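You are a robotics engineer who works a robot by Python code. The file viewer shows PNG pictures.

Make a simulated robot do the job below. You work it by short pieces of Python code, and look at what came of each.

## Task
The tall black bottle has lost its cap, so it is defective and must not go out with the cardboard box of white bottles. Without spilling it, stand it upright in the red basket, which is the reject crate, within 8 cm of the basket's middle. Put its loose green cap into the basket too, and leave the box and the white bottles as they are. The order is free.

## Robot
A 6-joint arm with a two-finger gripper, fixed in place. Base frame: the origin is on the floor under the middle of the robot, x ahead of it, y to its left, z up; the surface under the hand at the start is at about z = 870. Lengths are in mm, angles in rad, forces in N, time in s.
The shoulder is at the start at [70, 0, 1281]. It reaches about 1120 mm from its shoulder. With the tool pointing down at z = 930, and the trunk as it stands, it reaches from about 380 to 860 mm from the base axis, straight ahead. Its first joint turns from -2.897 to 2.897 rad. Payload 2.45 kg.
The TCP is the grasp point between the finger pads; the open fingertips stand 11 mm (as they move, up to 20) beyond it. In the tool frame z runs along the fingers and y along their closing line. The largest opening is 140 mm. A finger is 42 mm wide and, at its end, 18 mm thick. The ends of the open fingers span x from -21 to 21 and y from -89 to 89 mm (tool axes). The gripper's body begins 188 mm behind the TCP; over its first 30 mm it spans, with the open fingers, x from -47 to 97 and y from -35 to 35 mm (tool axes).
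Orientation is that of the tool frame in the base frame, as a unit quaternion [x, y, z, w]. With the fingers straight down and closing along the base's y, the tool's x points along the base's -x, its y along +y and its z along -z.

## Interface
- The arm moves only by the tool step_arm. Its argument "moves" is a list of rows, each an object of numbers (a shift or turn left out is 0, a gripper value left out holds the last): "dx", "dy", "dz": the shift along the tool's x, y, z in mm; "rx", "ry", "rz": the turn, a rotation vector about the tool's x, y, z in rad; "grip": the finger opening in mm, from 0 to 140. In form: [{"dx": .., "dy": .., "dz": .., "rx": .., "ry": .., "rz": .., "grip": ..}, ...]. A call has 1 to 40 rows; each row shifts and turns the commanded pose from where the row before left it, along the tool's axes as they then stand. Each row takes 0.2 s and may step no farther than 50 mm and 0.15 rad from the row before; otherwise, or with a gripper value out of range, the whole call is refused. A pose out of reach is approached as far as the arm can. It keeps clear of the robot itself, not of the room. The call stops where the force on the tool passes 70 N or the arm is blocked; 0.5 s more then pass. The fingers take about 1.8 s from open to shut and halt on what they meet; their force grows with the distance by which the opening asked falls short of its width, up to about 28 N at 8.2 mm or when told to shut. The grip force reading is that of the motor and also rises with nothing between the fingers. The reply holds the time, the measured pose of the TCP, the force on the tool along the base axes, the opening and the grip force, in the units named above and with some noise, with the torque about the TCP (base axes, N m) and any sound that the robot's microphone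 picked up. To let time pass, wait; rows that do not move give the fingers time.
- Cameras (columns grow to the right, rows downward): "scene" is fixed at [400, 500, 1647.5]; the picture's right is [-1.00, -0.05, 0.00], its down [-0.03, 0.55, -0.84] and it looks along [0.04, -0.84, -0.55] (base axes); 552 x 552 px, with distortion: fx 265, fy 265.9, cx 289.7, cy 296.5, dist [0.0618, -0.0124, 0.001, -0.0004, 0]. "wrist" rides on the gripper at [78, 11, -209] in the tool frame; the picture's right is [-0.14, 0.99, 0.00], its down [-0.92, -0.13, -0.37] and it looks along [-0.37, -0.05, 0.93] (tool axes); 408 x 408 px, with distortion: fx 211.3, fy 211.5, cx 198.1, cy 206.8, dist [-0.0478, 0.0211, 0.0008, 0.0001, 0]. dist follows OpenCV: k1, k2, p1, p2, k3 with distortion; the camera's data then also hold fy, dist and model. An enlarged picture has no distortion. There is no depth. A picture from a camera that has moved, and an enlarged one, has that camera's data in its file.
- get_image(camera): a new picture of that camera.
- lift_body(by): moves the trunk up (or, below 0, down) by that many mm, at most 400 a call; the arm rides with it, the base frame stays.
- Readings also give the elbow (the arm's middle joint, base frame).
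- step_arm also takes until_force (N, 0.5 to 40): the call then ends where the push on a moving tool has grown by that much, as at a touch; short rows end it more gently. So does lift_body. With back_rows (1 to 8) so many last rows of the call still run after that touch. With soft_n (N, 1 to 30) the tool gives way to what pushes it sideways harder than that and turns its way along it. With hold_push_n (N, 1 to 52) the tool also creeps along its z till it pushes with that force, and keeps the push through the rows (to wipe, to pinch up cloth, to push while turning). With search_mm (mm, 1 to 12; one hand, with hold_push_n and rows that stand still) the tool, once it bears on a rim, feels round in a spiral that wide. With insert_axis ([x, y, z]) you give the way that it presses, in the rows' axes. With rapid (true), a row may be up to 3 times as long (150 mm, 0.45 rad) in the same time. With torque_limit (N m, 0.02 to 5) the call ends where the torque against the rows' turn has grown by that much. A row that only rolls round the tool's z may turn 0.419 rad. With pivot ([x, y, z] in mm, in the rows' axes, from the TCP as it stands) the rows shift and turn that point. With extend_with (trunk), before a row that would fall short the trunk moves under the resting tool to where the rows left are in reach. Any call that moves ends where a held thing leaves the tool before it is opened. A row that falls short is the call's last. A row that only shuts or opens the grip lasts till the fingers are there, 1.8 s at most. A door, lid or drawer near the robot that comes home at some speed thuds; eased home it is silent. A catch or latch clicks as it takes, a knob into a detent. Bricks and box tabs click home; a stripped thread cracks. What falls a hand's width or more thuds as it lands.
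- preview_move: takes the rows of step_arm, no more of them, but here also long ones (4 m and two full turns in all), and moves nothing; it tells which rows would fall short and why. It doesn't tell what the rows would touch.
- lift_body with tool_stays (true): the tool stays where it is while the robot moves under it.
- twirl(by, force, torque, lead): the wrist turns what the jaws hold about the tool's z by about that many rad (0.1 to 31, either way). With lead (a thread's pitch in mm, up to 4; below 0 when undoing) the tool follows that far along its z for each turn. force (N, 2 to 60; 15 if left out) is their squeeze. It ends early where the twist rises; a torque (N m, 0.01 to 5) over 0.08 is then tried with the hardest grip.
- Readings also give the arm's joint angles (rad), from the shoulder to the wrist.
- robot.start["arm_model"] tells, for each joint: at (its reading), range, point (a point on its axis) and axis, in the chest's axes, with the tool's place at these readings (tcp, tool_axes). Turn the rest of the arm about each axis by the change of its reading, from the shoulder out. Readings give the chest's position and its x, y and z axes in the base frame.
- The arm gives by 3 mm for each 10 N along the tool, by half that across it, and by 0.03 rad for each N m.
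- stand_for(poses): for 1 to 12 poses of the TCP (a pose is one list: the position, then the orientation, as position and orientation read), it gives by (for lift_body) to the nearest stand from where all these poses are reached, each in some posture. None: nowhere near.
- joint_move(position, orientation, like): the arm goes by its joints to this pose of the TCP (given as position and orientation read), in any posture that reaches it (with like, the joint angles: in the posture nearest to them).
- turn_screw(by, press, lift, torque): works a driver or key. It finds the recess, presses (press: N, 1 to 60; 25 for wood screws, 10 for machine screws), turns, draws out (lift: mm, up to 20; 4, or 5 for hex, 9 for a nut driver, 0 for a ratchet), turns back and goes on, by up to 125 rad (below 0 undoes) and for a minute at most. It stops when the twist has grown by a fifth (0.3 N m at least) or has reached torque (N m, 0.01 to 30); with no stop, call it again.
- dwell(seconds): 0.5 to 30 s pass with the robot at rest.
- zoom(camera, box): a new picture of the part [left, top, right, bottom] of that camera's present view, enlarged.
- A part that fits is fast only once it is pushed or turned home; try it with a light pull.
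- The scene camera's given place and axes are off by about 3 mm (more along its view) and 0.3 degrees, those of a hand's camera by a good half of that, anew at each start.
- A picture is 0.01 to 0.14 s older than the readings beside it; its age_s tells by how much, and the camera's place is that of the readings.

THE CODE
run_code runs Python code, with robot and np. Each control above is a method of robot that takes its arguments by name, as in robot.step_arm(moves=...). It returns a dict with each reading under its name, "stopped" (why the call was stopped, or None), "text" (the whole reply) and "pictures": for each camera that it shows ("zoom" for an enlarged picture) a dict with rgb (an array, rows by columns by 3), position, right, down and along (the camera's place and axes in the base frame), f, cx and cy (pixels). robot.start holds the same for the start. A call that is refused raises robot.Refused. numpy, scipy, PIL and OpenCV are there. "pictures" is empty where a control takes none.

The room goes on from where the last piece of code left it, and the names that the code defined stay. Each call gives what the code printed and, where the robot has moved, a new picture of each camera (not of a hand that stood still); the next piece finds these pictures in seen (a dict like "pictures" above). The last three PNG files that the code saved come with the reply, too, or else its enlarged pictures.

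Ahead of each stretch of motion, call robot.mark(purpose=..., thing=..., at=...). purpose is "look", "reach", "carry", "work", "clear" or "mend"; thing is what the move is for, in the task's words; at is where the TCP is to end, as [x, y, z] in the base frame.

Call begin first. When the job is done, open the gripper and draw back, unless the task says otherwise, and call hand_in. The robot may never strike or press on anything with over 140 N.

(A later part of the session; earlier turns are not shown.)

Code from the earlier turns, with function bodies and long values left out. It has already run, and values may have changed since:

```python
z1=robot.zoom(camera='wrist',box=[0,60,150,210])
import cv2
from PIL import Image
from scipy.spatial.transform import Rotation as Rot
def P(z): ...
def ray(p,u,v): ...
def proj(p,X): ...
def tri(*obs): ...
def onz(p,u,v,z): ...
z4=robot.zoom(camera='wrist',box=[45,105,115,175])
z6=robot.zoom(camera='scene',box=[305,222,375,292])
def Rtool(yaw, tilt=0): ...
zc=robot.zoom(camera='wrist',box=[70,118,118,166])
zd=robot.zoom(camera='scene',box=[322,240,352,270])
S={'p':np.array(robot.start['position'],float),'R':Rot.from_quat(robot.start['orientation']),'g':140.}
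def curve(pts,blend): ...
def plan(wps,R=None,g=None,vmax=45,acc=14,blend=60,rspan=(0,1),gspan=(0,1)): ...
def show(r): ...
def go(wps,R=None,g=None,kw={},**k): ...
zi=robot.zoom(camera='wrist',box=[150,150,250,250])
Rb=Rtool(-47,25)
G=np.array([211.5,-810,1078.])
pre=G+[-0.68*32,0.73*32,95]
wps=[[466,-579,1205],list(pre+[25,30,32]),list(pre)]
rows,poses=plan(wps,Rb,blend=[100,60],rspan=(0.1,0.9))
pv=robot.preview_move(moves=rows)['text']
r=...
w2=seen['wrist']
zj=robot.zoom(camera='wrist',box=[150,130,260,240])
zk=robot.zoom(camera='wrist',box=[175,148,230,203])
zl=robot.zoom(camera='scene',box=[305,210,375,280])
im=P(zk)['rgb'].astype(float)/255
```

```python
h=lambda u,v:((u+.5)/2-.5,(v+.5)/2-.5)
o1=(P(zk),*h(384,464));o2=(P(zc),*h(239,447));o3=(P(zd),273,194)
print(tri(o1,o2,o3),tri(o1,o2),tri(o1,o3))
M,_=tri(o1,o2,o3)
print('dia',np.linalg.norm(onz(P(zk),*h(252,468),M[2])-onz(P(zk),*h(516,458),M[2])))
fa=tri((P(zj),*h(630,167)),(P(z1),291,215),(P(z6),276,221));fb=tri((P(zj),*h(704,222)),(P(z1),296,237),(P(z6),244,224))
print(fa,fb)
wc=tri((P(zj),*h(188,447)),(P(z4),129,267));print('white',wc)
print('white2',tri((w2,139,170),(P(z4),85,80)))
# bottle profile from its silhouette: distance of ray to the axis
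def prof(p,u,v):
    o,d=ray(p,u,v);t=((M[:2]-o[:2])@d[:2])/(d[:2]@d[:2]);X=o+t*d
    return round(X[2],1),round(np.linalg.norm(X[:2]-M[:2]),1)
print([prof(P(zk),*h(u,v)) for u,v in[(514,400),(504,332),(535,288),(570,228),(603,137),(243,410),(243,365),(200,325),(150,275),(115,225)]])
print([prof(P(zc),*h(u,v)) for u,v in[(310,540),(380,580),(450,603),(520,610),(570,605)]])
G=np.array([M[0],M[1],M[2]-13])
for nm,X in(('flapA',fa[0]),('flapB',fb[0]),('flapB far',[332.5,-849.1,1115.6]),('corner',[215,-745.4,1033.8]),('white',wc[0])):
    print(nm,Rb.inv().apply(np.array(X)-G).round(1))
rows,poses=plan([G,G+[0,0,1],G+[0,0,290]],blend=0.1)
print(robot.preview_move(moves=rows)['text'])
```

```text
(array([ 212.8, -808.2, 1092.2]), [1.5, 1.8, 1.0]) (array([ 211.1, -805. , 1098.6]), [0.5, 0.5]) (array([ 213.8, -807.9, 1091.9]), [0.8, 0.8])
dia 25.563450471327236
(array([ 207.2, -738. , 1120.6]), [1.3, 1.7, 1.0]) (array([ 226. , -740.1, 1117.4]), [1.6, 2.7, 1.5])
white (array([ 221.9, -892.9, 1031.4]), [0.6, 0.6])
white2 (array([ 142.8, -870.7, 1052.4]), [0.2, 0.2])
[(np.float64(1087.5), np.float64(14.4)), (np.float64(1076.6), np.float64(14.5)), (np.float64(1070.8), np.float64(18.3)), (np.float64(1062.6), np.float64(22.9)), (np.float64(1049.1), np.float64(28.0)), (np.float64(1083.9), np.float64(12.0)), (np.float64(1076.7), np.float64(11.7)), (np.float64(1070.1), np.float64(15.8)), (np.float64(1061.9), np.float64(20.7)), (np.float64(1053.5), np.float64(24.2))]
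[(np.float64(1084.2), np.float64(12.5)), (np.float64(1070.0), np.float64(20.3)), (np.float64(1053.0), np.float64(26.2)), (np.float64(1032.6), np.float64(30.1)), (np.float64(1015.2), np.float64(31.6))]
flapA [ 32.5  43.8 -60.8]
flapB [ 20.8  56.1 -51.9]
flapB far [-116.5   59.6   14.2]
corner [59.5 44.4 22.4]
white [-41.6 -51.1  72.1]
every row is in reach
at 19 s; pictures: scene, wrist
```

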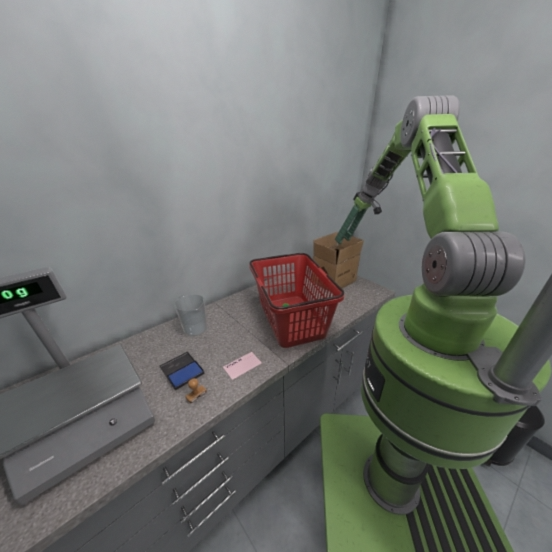

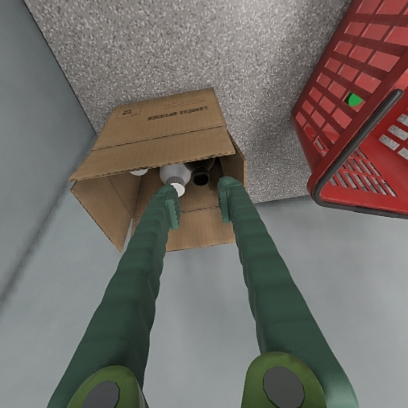

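```python
def env(p,pts,c,zs):
    out=[]
    for z in zs:
        out.append(min(np.linalg.norm(onz(p,*h(u,v),z)[:2]-c[:2]) for u,v in pts))
    return np.round(out,1)
zs=np.arange(1090,1009,-5)
c1=onz(*o1,1093);c2=onz(*o2,1093);print(c1,c2)
print(zs)
print(env(P(zk),[(516,455),(514,400),(504,332),(520,309),(535,288),(553,260),(570,228),(588,185),(603,137)],c1,zs))
print(env(P(zk),[(252,468),(243,410),(243,365),(225,345),(200,325),(175,302),(150,275),(115,225)],c1,zs))
print(env(P(zc),[(310,540),(345,563),(380,580),(450,603),(520,610),(570,605)],c2,zs))
print(env(P(zc),[(243,345),(256,312),(280,278),(320,240),(375,205)],c2,zs))
Rm=Rot.from_quat(r['orientation']);pm=np.array(r['position'])
def ontool(p,u,v,y):
    o,d=ray(p,u,v);o=Rm.inv().apply(o-pm);d=Rm.inv().apply(d);return (o+d*(y-o[1])/d[1]).round(1)
print([ontool(P(zj),*h(u,v),-22) for u,v in[(170,515),(213,735),(188,455),(228,630)]])
```

```text
[ 214.  -807.8 1093. ] [ 211.1 -808.5 1093. ]
[1090 1085 1080 1075 1070 1065 1060 1055 1050 1045 1040 1035 1030 1025
 1020 1015 1010]
[13.3 13.4 13.8 13.4 14.1 15.7 17.9 20.2 22.5 24.8 26.6 28.3 29.6 31.1
 32.9 35.  37.2]
[12.9 13.2 13.2 13.  13.7 15.4 17.4 19.7 22.2 24.5 26.7 28.2 29.9 31.8
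 34.1 36.4 39. ]
[14.6 14.3 14.4 15.  16.  17.4 19.  20.8 22.8 24.9 26.7 28.3 30.  31.2
 32.3 32.9 33.4]
[13.9 13.5 13.6 14.2 15.3 16.7 18.4 20.3 22.3 24.4 26.5 28.1 29.8 30.9
 32.2 33.2 34. ]
[array([ 18.1, -22. , -25.8]), array([-13.3, -22. , -25.8]), array([ 18.7, -22. ,  -2.5]), array([-11.3, -22. ,   4.4])]
at 19 s; pictures: none, as the robot has not moved
```

```python
# sideways bias of the hand camera, from the cap that was held in the middle
Rq=Rot.from_quat([0.398,0.917,0.001,0.0]);pq=np.array([466.2,-578.8,909.8])
o,d=ray(P(zi),198,214);o=Rq.inv().apply(o-pq);d=Rq.inv().apply(d);bias=o+d*(8-o[2])/d[2];print('held cap in tool',bias)
Mb=c1-Rb.apply([0,np.clip(bias[1],-2.5,2.5),0]);print(Mb)
G=np.array([Mb[0]-0.68*3,Mb[1]+0.73*3,1090.])
robot.mark(purpose='reach',thing='tall black bottle',at=list(G))
r=go([G+[0,0.8,1.2]],vmax=25,acc=8)
zm=robot.zoom(camera='wrist',box=[150,140,260,250])
zn=robot.zoom(camera='scene',box=[315,225,365,275])
```

```text
held cap in tool [-3.00513172 -0.16674445  8.        ]
[ 214.12194917 -807.68628056 1093.        ]
{'stopped': None, 'clock': 20.8, 'position': [211.4, -806.5, 1091.0], 'orientation': [0.388, 0.896, -0.086, 0.199], 'force': [0.2, 0.7, -0.4], 'torque': [-0.02, -0.02, 0.02], 'opening': 43.1, 'grasp_force': 0.0, 'joint angles': [1.501, 1.052, 0.0, 1.175, 0.476, 0.621, -1.031], 'trunk travel left (down, up)': [-221.0, 9.0]}
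 err [-0.7 -1.8 -0.2] [-0.0003 -0.0007  0.0031]
at 21 s; pictures: scene, wrist, 139_zoom.png, 140_zoom.png
```

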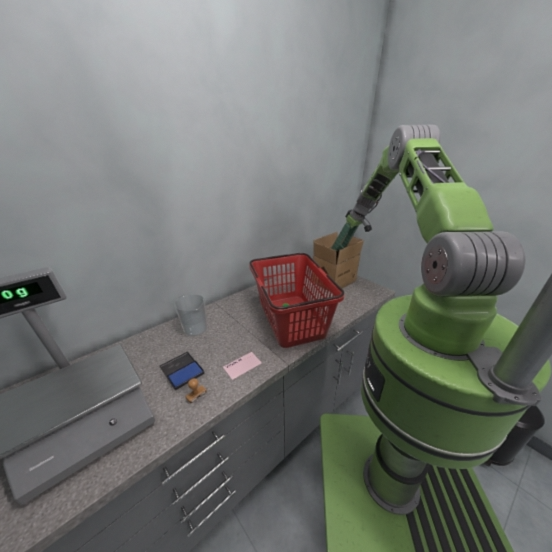

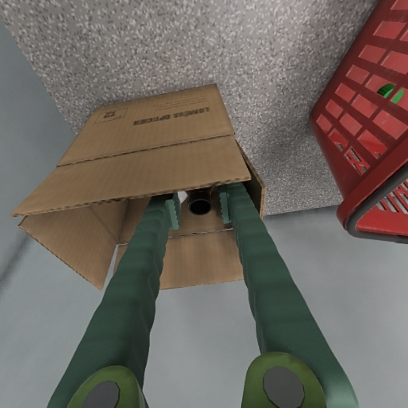

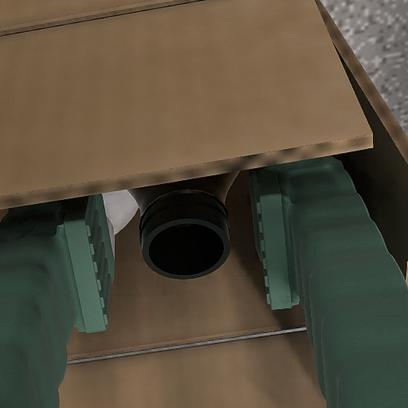

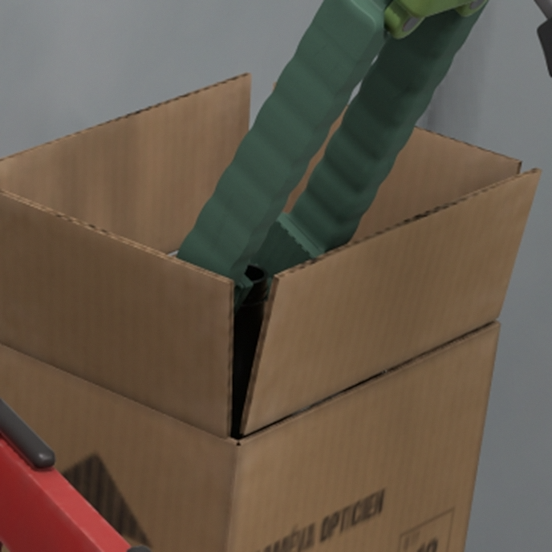

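```python
o4=(P(zm),185.5,249)
Rm=Rot.from_quat(r['orientation']);pm=np.array(r['position'])
for t in (tri(o4,o1),tri(o4,o1,o3),tri(o4,o1,o2,o3)):
    print(t,Rm.inv().apply(t[0]-pm).round(1))
for z in (1088,1093,1098):
    print(z,np.linalg.norm(onz(P(zm),141,251,z)-onz(P(zm),230,247,z)),np.linalg.norm(onz(P(zk),*h(252,468),z)-onz(P(zk),*h(516,458),z)))
```

```text
(array([ 212.7, -805.4, 1096.5]), [0.6, 0.6]) [-2.4  1.7 -4.9]
(array([ 214.2, -807.5, 1092.7]), [1.3, 0.5, 1.4]) [-3.1  1.4 -0.4]
(array([ 213.2, -807.3, 1093.4]), [1.8, 0.5, 2.3, 1.6]) [-2.7  0.8 -1.4]
1088 26.54147697472763 26.004807247891645
1093 25.681316165648536 25.423807739990554
1098 24.96096953245205 24.923884127479035
at 21 s; pictures: none, as the robot has not moved
```

```python
dv=Rb.apply([0,1.2,0])+[0,0,-2]
d=Rb.inv().apply(dv)
r=robot.step_arm(moves=[{'dx':d[0],'dy':d[1],'dz':d[2],'grip':12},{'grip':12},{},{},{}]);S['p']=S['p']+dv;show(r)
zo=robot.zoom(camera='wrist',box=[150,140,260,250])
```

```text
{'stopped': None, 'clock': 21.8, 'position': [213.6, -806.9, 1089.5], 'orientation': [0.388, 0.896, -0.086, 0.199], 'force': [-1.3, -1.5, 0.4], 'torque': [0.01, -0.01, 0.01], 'opening': 26.9, 'grasp_force': 27.9, 'joint angles': [1.499, 1.052, 0.0, 1.18, 0.48, 0.614, -1.035], 'trunk travel left (down, up)': [-221.0, 9.0]}
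 err [ 0.6 -3.   0.3] [-0.0003 -0.0007  0.0031]
at 22 s; pictures: scene, wrist, 143_zoom.png
```

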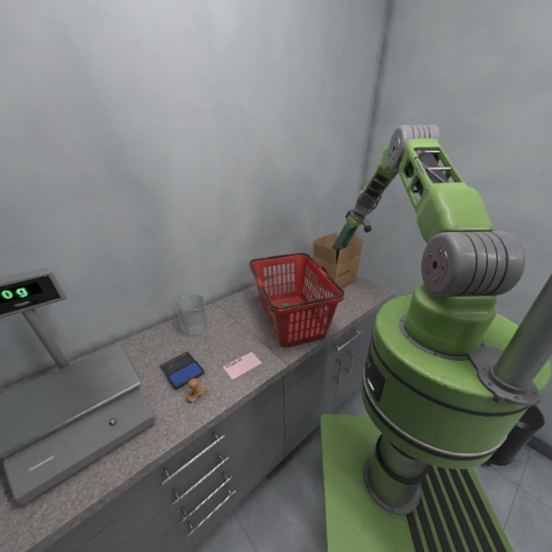

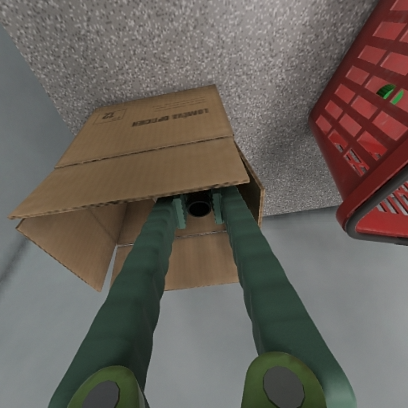

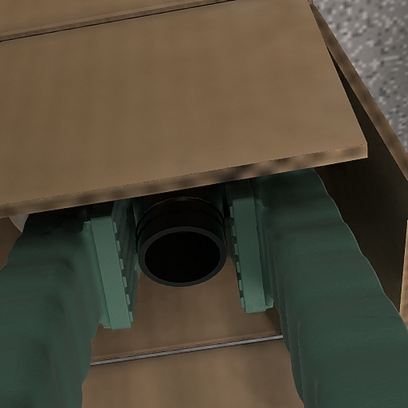

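```python
Gc=S['p'].copy()
top=Gc+[0,-4,285]
rows,poses=plan([top],vmax=28,acc=5)
pv=robot.preview_move(moves=rows)['text'];print(len(rows),pv)
if 'every row' in pv:
    robot.mark(purpose='carry',thing='tall black bottle',at=[431,-494,1091])
    r=go([top],vmax=28,acc=5)
    zp=robot.zoom(camera='wrist',box=[150,140,260,250])
    zq=robot.zoom(camera='scene',box=[280,160,410,290])
```

```text
16 every row is in reach
{'stopped': None, 'clock': 25.4, 'position': [212.4, -810.8, 1373.1], 'orientation': [0.389, 0.896, -0.086, 0.199], 'force': [-0.3, 0.5, -5.5], 'torque': [0.06, 0.04, -0.01], 'opening': 24.7, 'grasp_force': 27.3, 'joint angles': [1.499, 0.801, 0.0, 0.897, 0.3, 1.114, -0.77], 'trunk travel left (down, up)': [-221.0, 9.0]}
 err [-0.6 -2.9 -1.1] [ 0.0001 -0.0008  0.0013]
at 25 s; pictures: scene, wrist, 147_zoom.png, 148_zoom.png
```

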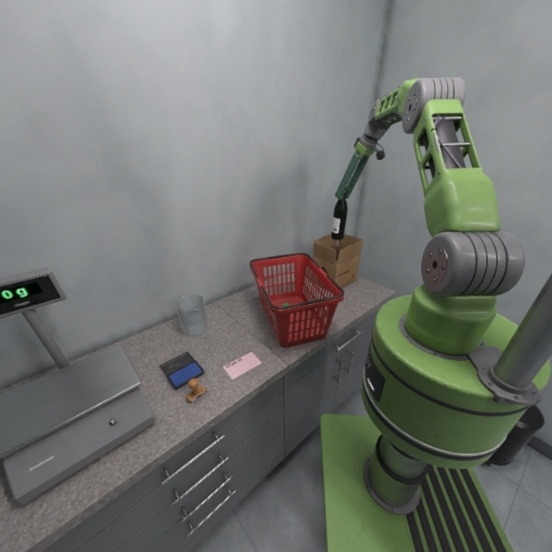

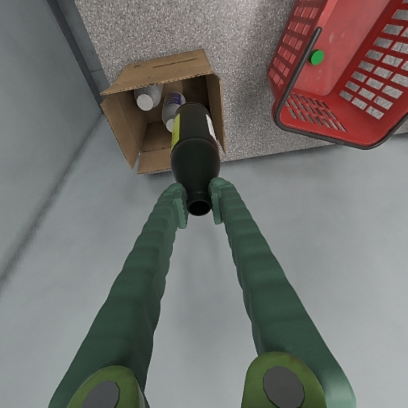

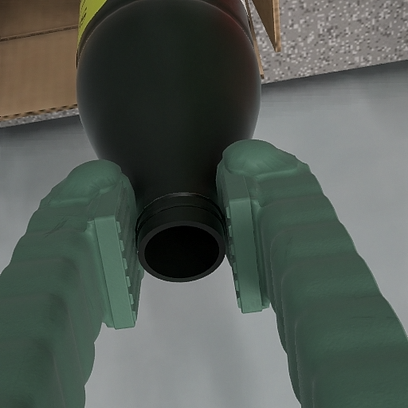

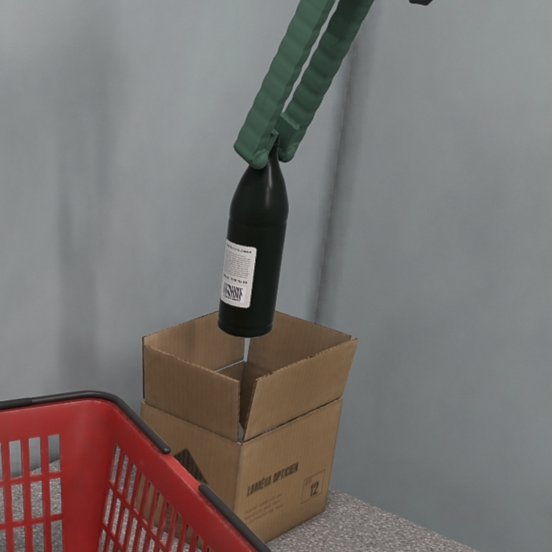

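```python
w3=seen['wrist']
zr=robot.zoom(camera='wrist',box=[95,40,245,190])
img=P(zq)['rgb'].copy();img2=P(zr)['rgb'].copy()
c=np.array([214.0,-812.5])
for im_,p in((img,P(zq)),(img2,P(zr))):
  for z,rad in((1153,31),(1290,31),(1375,13)):
    for a in np.linspace(0,2*np.pi,40):
        u,v=proj(p,[c[0]+rad*np.cos(a),c[1]+rad*np.sin(a),z]);cv2.circle(im_,(int(round(u)),int(round(v))),0,(255,255,0),-1)
Image.fromarray(img[100:400,120:420]).resize((900,900),Image.BICUBIC).save('d1.png')
Image.fromarray(img2).resize((816,816),Image.BICUBIC).save('d2.png')
print('cap',onz(w3,317,58,890))
wps=[[431,-493,S['p'][2]],[431,-493,1112]]
rows,poses=plan(wps,vmax=34,acc=5,blend=70)
print(len(rows),robot.preview_move(moves=rows)['text']);print(np.array([p for p,_ in poses]).round())
```

```text
cap [ 469.9 -580.5  890. ]
25 every row is in reach
[[ 215. -805. 1374.]
 [ 220. -798. 1374.]
 [ 227. -787. 1374.]
 [ 237. -773. 1374.]
 [ 251. -754. 1374.]
 [ 266. -731. 1374.]
 [ 285. -704. 1374.]
 [ 304. -676. 1374.]
 [ 323. -649. 1374.]
 [ 342. -622. 1374.]
 [ 361. -594. 1374.]
 [ 380. -567. 1374.]
 [ 399. -540. 1374.]
 [ 416. -514. 1363.]
 [ 428. -497. 1338.]
 [ 431. -493. 1305.]
 [ 431. -493. 1272.]
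 [ 431. -493. 1239.]
 [ 431. -493. 1206.]
 [ 431. -493. 1178.]
 [ 431. -493. 1155.]
 [ 431. -493. 1137.]
 [ 431. -493. 1124.]
 [ 431. -493. 1115.]
 [ 431. -493. 1112.]]
at 25 s; pictures: scene, wrist, d1.png, d2.png
```

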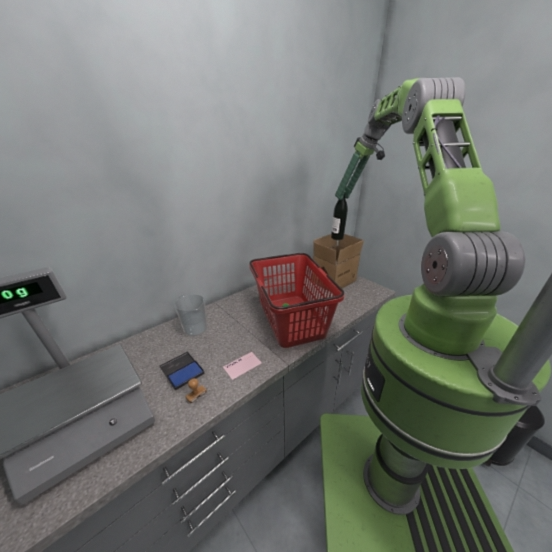

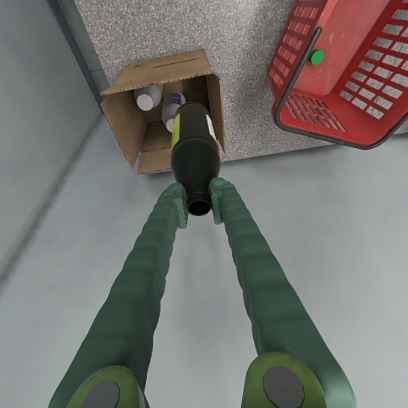

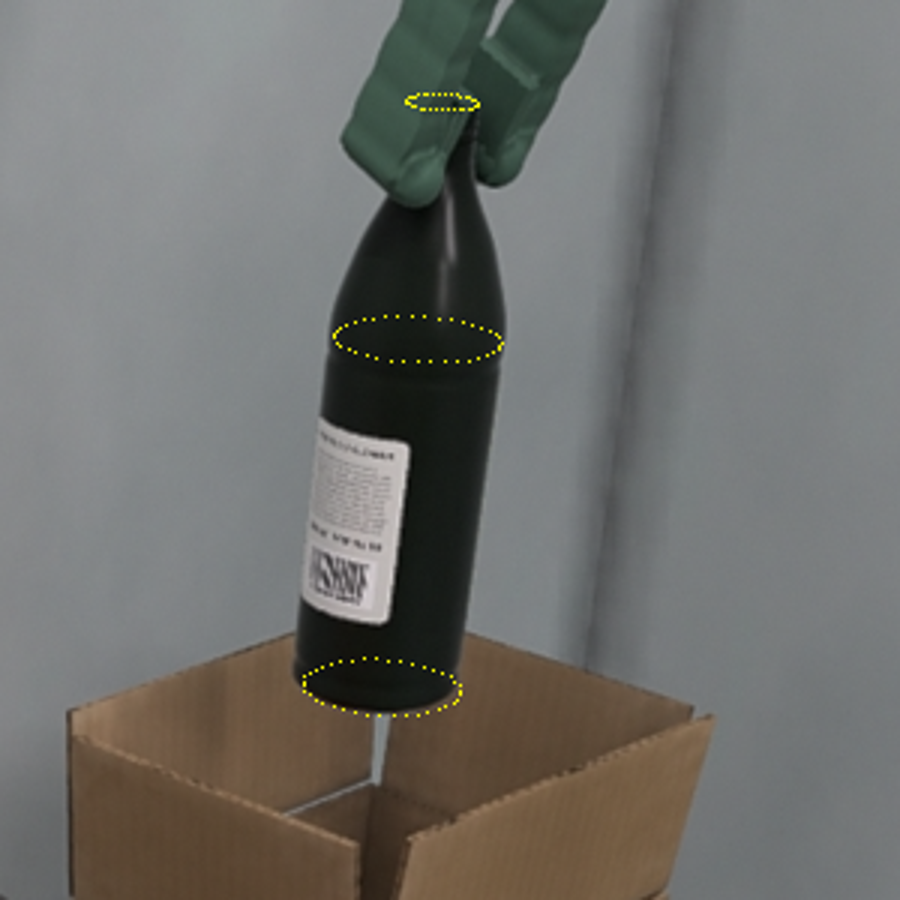

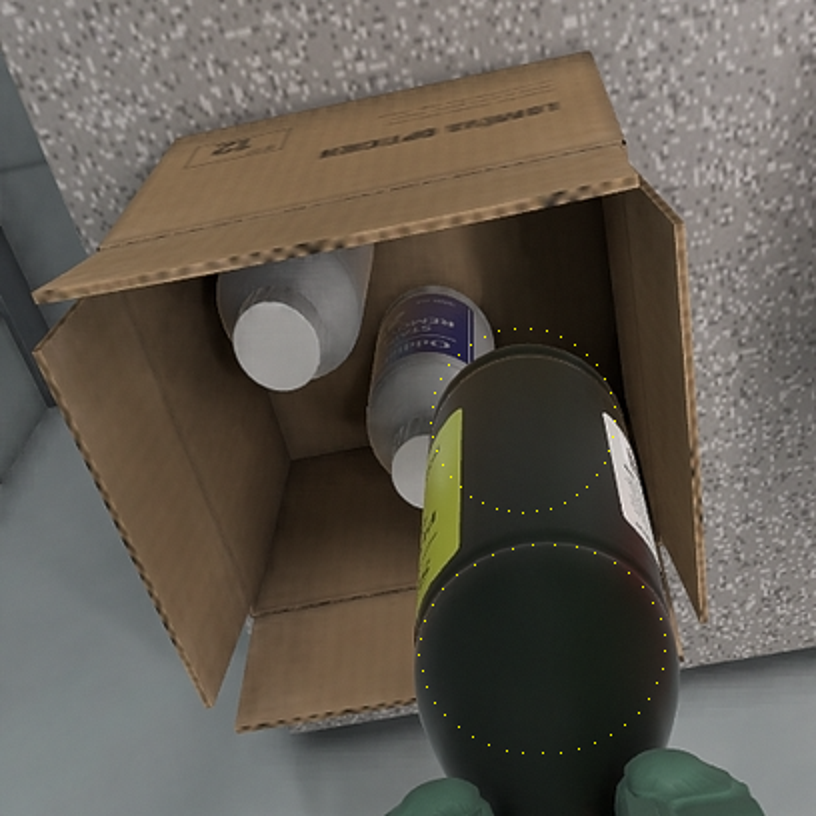

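```python
robot.mark(purpose='carry',thing='tall black bottle',at=[431,-493,1092])
wps=[[431,-493,S['p'][2]],[431,-493,1108]]
r=go(wps,vmax=34,acc=5,blend=70)
zs_=robot.zoom(camera='wrist',box=[120,80,280,240])
zt=robot.zoom(camera='scene',box=[240,235,355,350])
```

```text
{'stopped': None, 'clock': 30.9, 'position': [431.0, -495.7, 1107.9], 'orientation': [0.388, 0.896, -0.086, 0.196], 'force': [0.5, 1.1, -5.5], 'torque': [0.0, 0.0, 0.0], 'opening': 24.3, 'grasp_force': 27.8, 'joint angles': [0.976, 0.623, 0.0, 2.065, 1.192, 0.068, -1.333], 'trunk travel left (down, up)': [-221.0, 9.0]}
 err [ 0.  -2.7 -0.1] [0.0021 0.0047 0.0025]
at 31 s; pictures: scene, wrist, 154_zoom.png, 155_zoom.png
```

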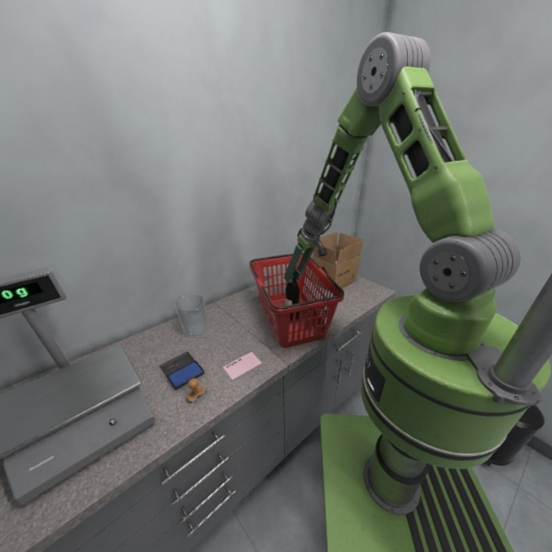

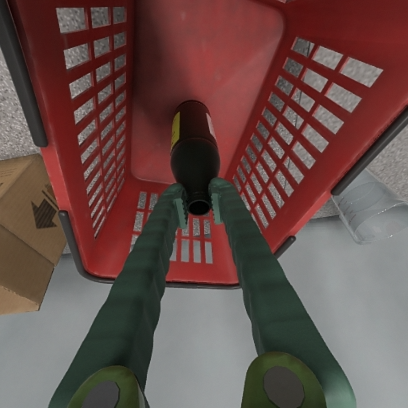

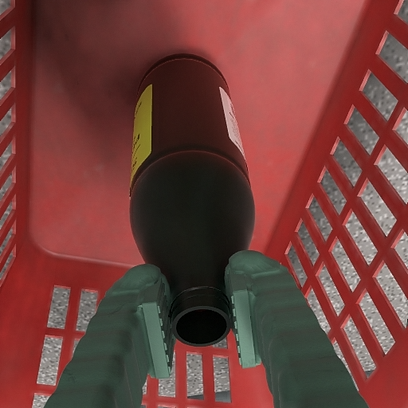

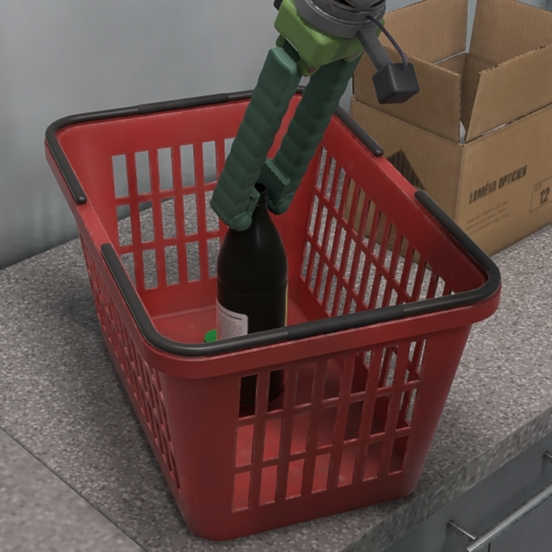

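```python
def vrow(dz):
    d=Rb.inv().apply([0,0,dz]);return {'dx':d[0],'dy':d[1],'dz':d[2]}
r=robot.step_arm(moves=[vrow(-s) for s in (4,4,3,2,2,1.5,1.5,1.5,1.5,1.5,1.5)],until_force=4.5)
S['p']=np.array(r['position'],float);show(r)
zu=robot.zoom(camera='wrist',box=[120,80,280,240])
```

```text
{'stopped': "stopped in row 9: the force on the tool changed by as much as was asked; the commanded pose now lies on the row's line, as far along as the tool got", 'clock': 33.3, 'position': [430.7, -495.3, 1089.9], 'orientation': [0.389, 0.896, -0.085, 0.198], 'force': [-0.1, 0.1, -3.8], 'torque': [-0.02, 0.02, -0.01], 'opening': 24.3, 'grasp_force': 27.9, 'joint angles': [0.976, 0.661, 0.0, 2.063, 1.777, 0.066, -1.92], 'trunk travel left (down, up)': [-222.0, 8.0]}
 err [0. 0. 0.] [0.0027 0.0002 0.0015]
at 33 s; pictures: scene, wrist, 158_zoom.png
```

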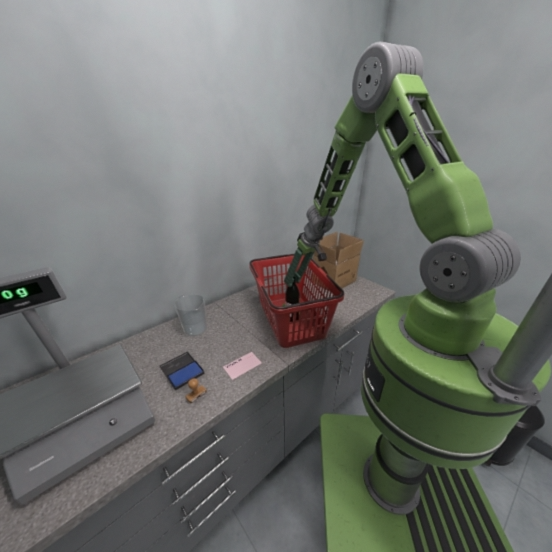

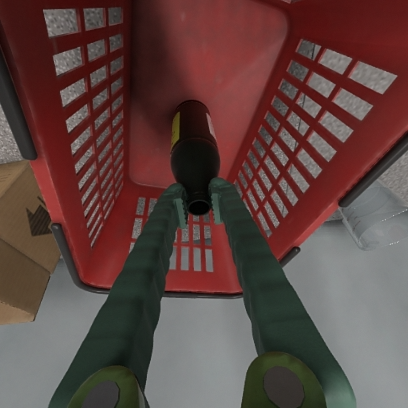

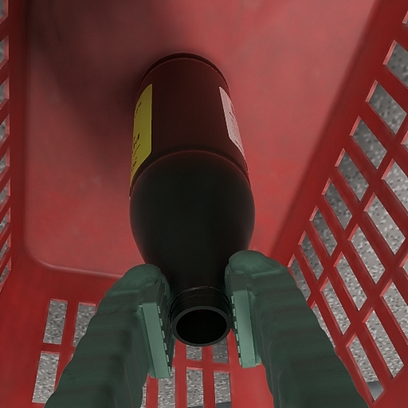

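```python
r=robot.step_arm(moves=[vrow(-1.3),{},{}]);S['p']=np.array(r['position'],float);show(r)
if r['force'][2]>-2.5:
    robot.mark(purpose='clear',thing='tall black bottle',at=[395,-457,1260])
    r=robot.step_arm(moves=[{'grip':60}]);show(r)
zu=robot.zoom(camera='wrist',box=[120,80,280,240])
```

```text
{'stopped': None, 'clock': 33.9, 'position': [431.0, -495.1, 1089.9], 'orientation': [0.388, 0.896, -0.086, 0.196], 'force': [-1.0, -0.4, -2.5], 'torque': [-0.07, 0.02, 0.01], 'opening': 24.3, 'grasp_force': 27.4, 'joint angles': [0.974, 0.661, 0.0, 2.063, 1.784, 0.065, -1.925], 'trunk travel left (down, up)': [-222.0, 8.0]}
 err [0. 0. 0.] [0.0021 0.0047 0.0025]
at 34 s; pictures: scene, wrist, 161_zoom.png
```

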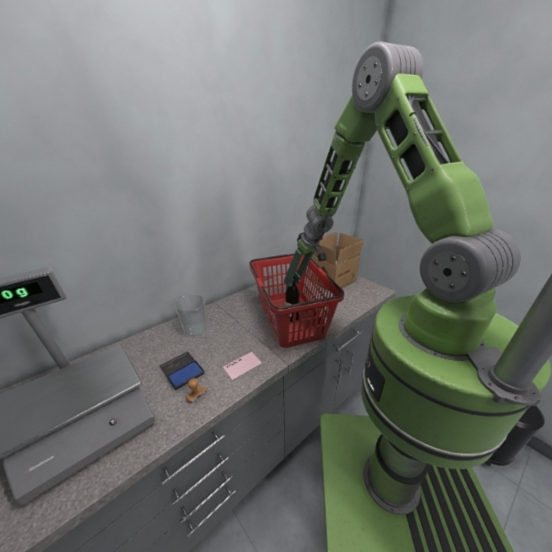

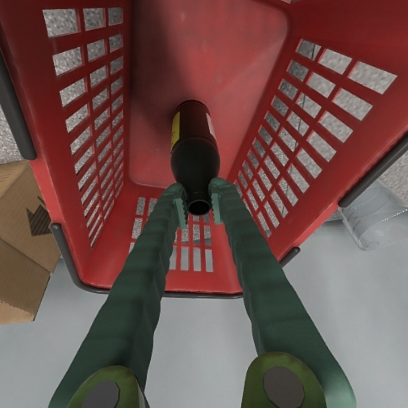

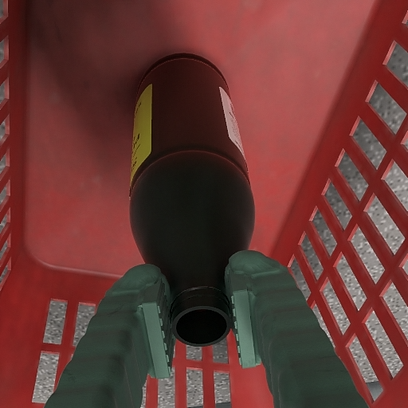

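```python
robot.mark(purpose='clear',thing='tall black bottle',at=[410,-480,1270])
r=robot.step_arm(moves=[{'grip':70}]);show(r)
zu=robot.zoom(camera='wrist',box=[120,80,280,240])
```

```text
{'stopped': None, 'clock': 35.1, 'position': [431.0, -495.3, 1089.0], 'orientation': [0.389, 0.896, -0.086, 0.196], 'force': [0.1, 0.1, -0.5], 'torque': [0.0, -0.01, 0.02], 'opening': 70.2, 'grasp_force': 0.1, 'joint angles': [0.974, 0.663, 0.0, 2.065, 1.812, 0.066, -1.953], 'trunk travel left (down, up)': [-222.0, 8.0]}
 err [ 0.  -0.2 -0.9] [0.0025 0.0045 0.0008]
at 35 s; pictures: scene, wrist, 164_zoom.png
```

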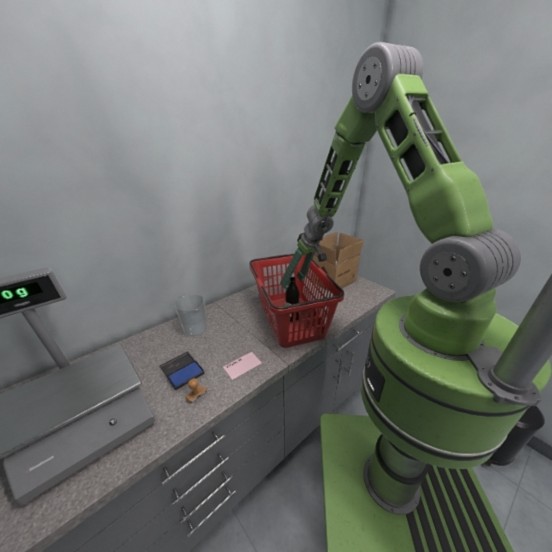

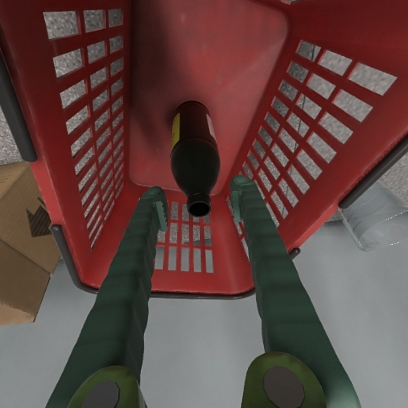

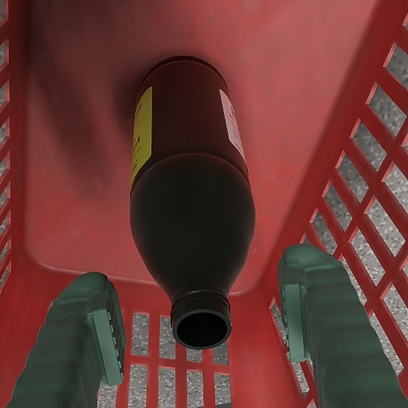

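```python
end=S['p']+[0,0,190]
rows,poses=plan([end],g=140,vmax=35,acc=8)
pv=robot.preview_move(moves=rows)['text'];print(pv)
if 'every row' in pv:
    robot.mark(purpose='clear',thing='tall black bottle',at=list(end))
    r=go([end],g=140,vmax=35,acc=8)
zv=robot.zoom(camera='scene',box=[240,240,355,355])
zw=robot.zoom(camera='wrist',box=[90,0,310,220])
zx=robot.zoom(camera='scene',box=[305,222,375,292])
print('mouth',proj(P(zv),[432.6,-496,1094]),proj(P(zw),[432.6,-496,1094]))
```

```text
every row is in reach
{'stopped': None, 'clock': 37.7, 'position': [430.1, -496.0, 1278.7], 'orientation': [0.388, 0.896, -0.087, 0.199], 'force': [0.3, -0.2, 0.1], 'torque': [0.03, -0.03, 0.02], 'opening': 139.7, 'grasp_force': 0.0, 'joint angles': [0.977, 0.312, 0.0, 1.991, 0.169, 0.41, -0.298], 'trunk travel left (down, up)': [-222.0, 8.0]}
 err [-0.9 -0.9 -1.2] [-0.002   0.0001  0.0027]
mouth [253.13134933 180.04977789] [191.69827759 237.50128464]
at 38 s; pictures: scene, wrist, 168_zoom.png, 169_zoom.png, 170_zoom.png
```

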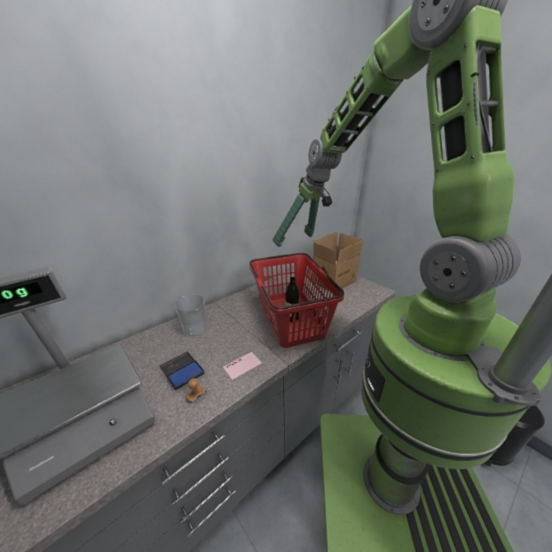

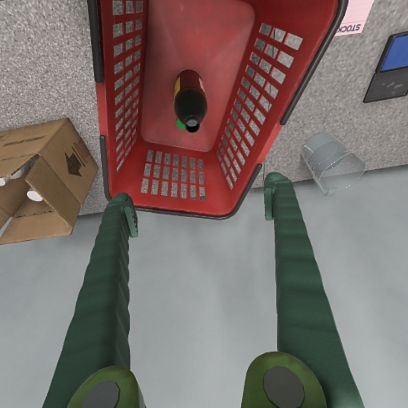

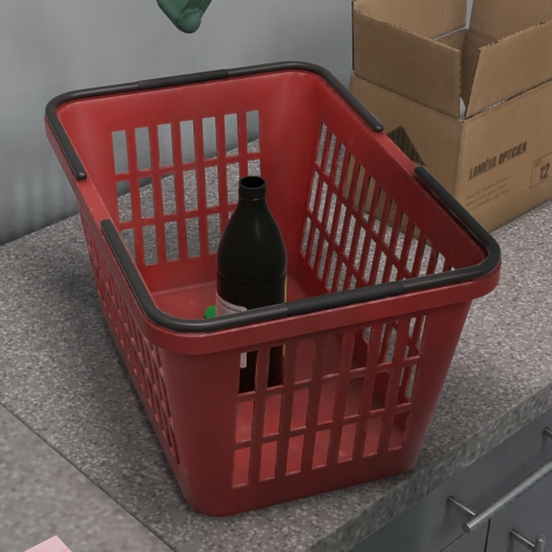

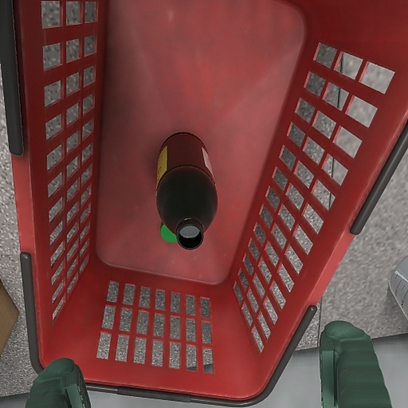

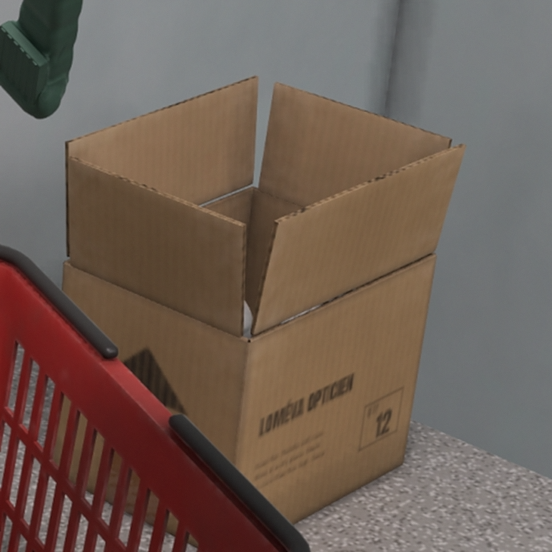

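Request:
hand_in()

```text
Handed in.
```

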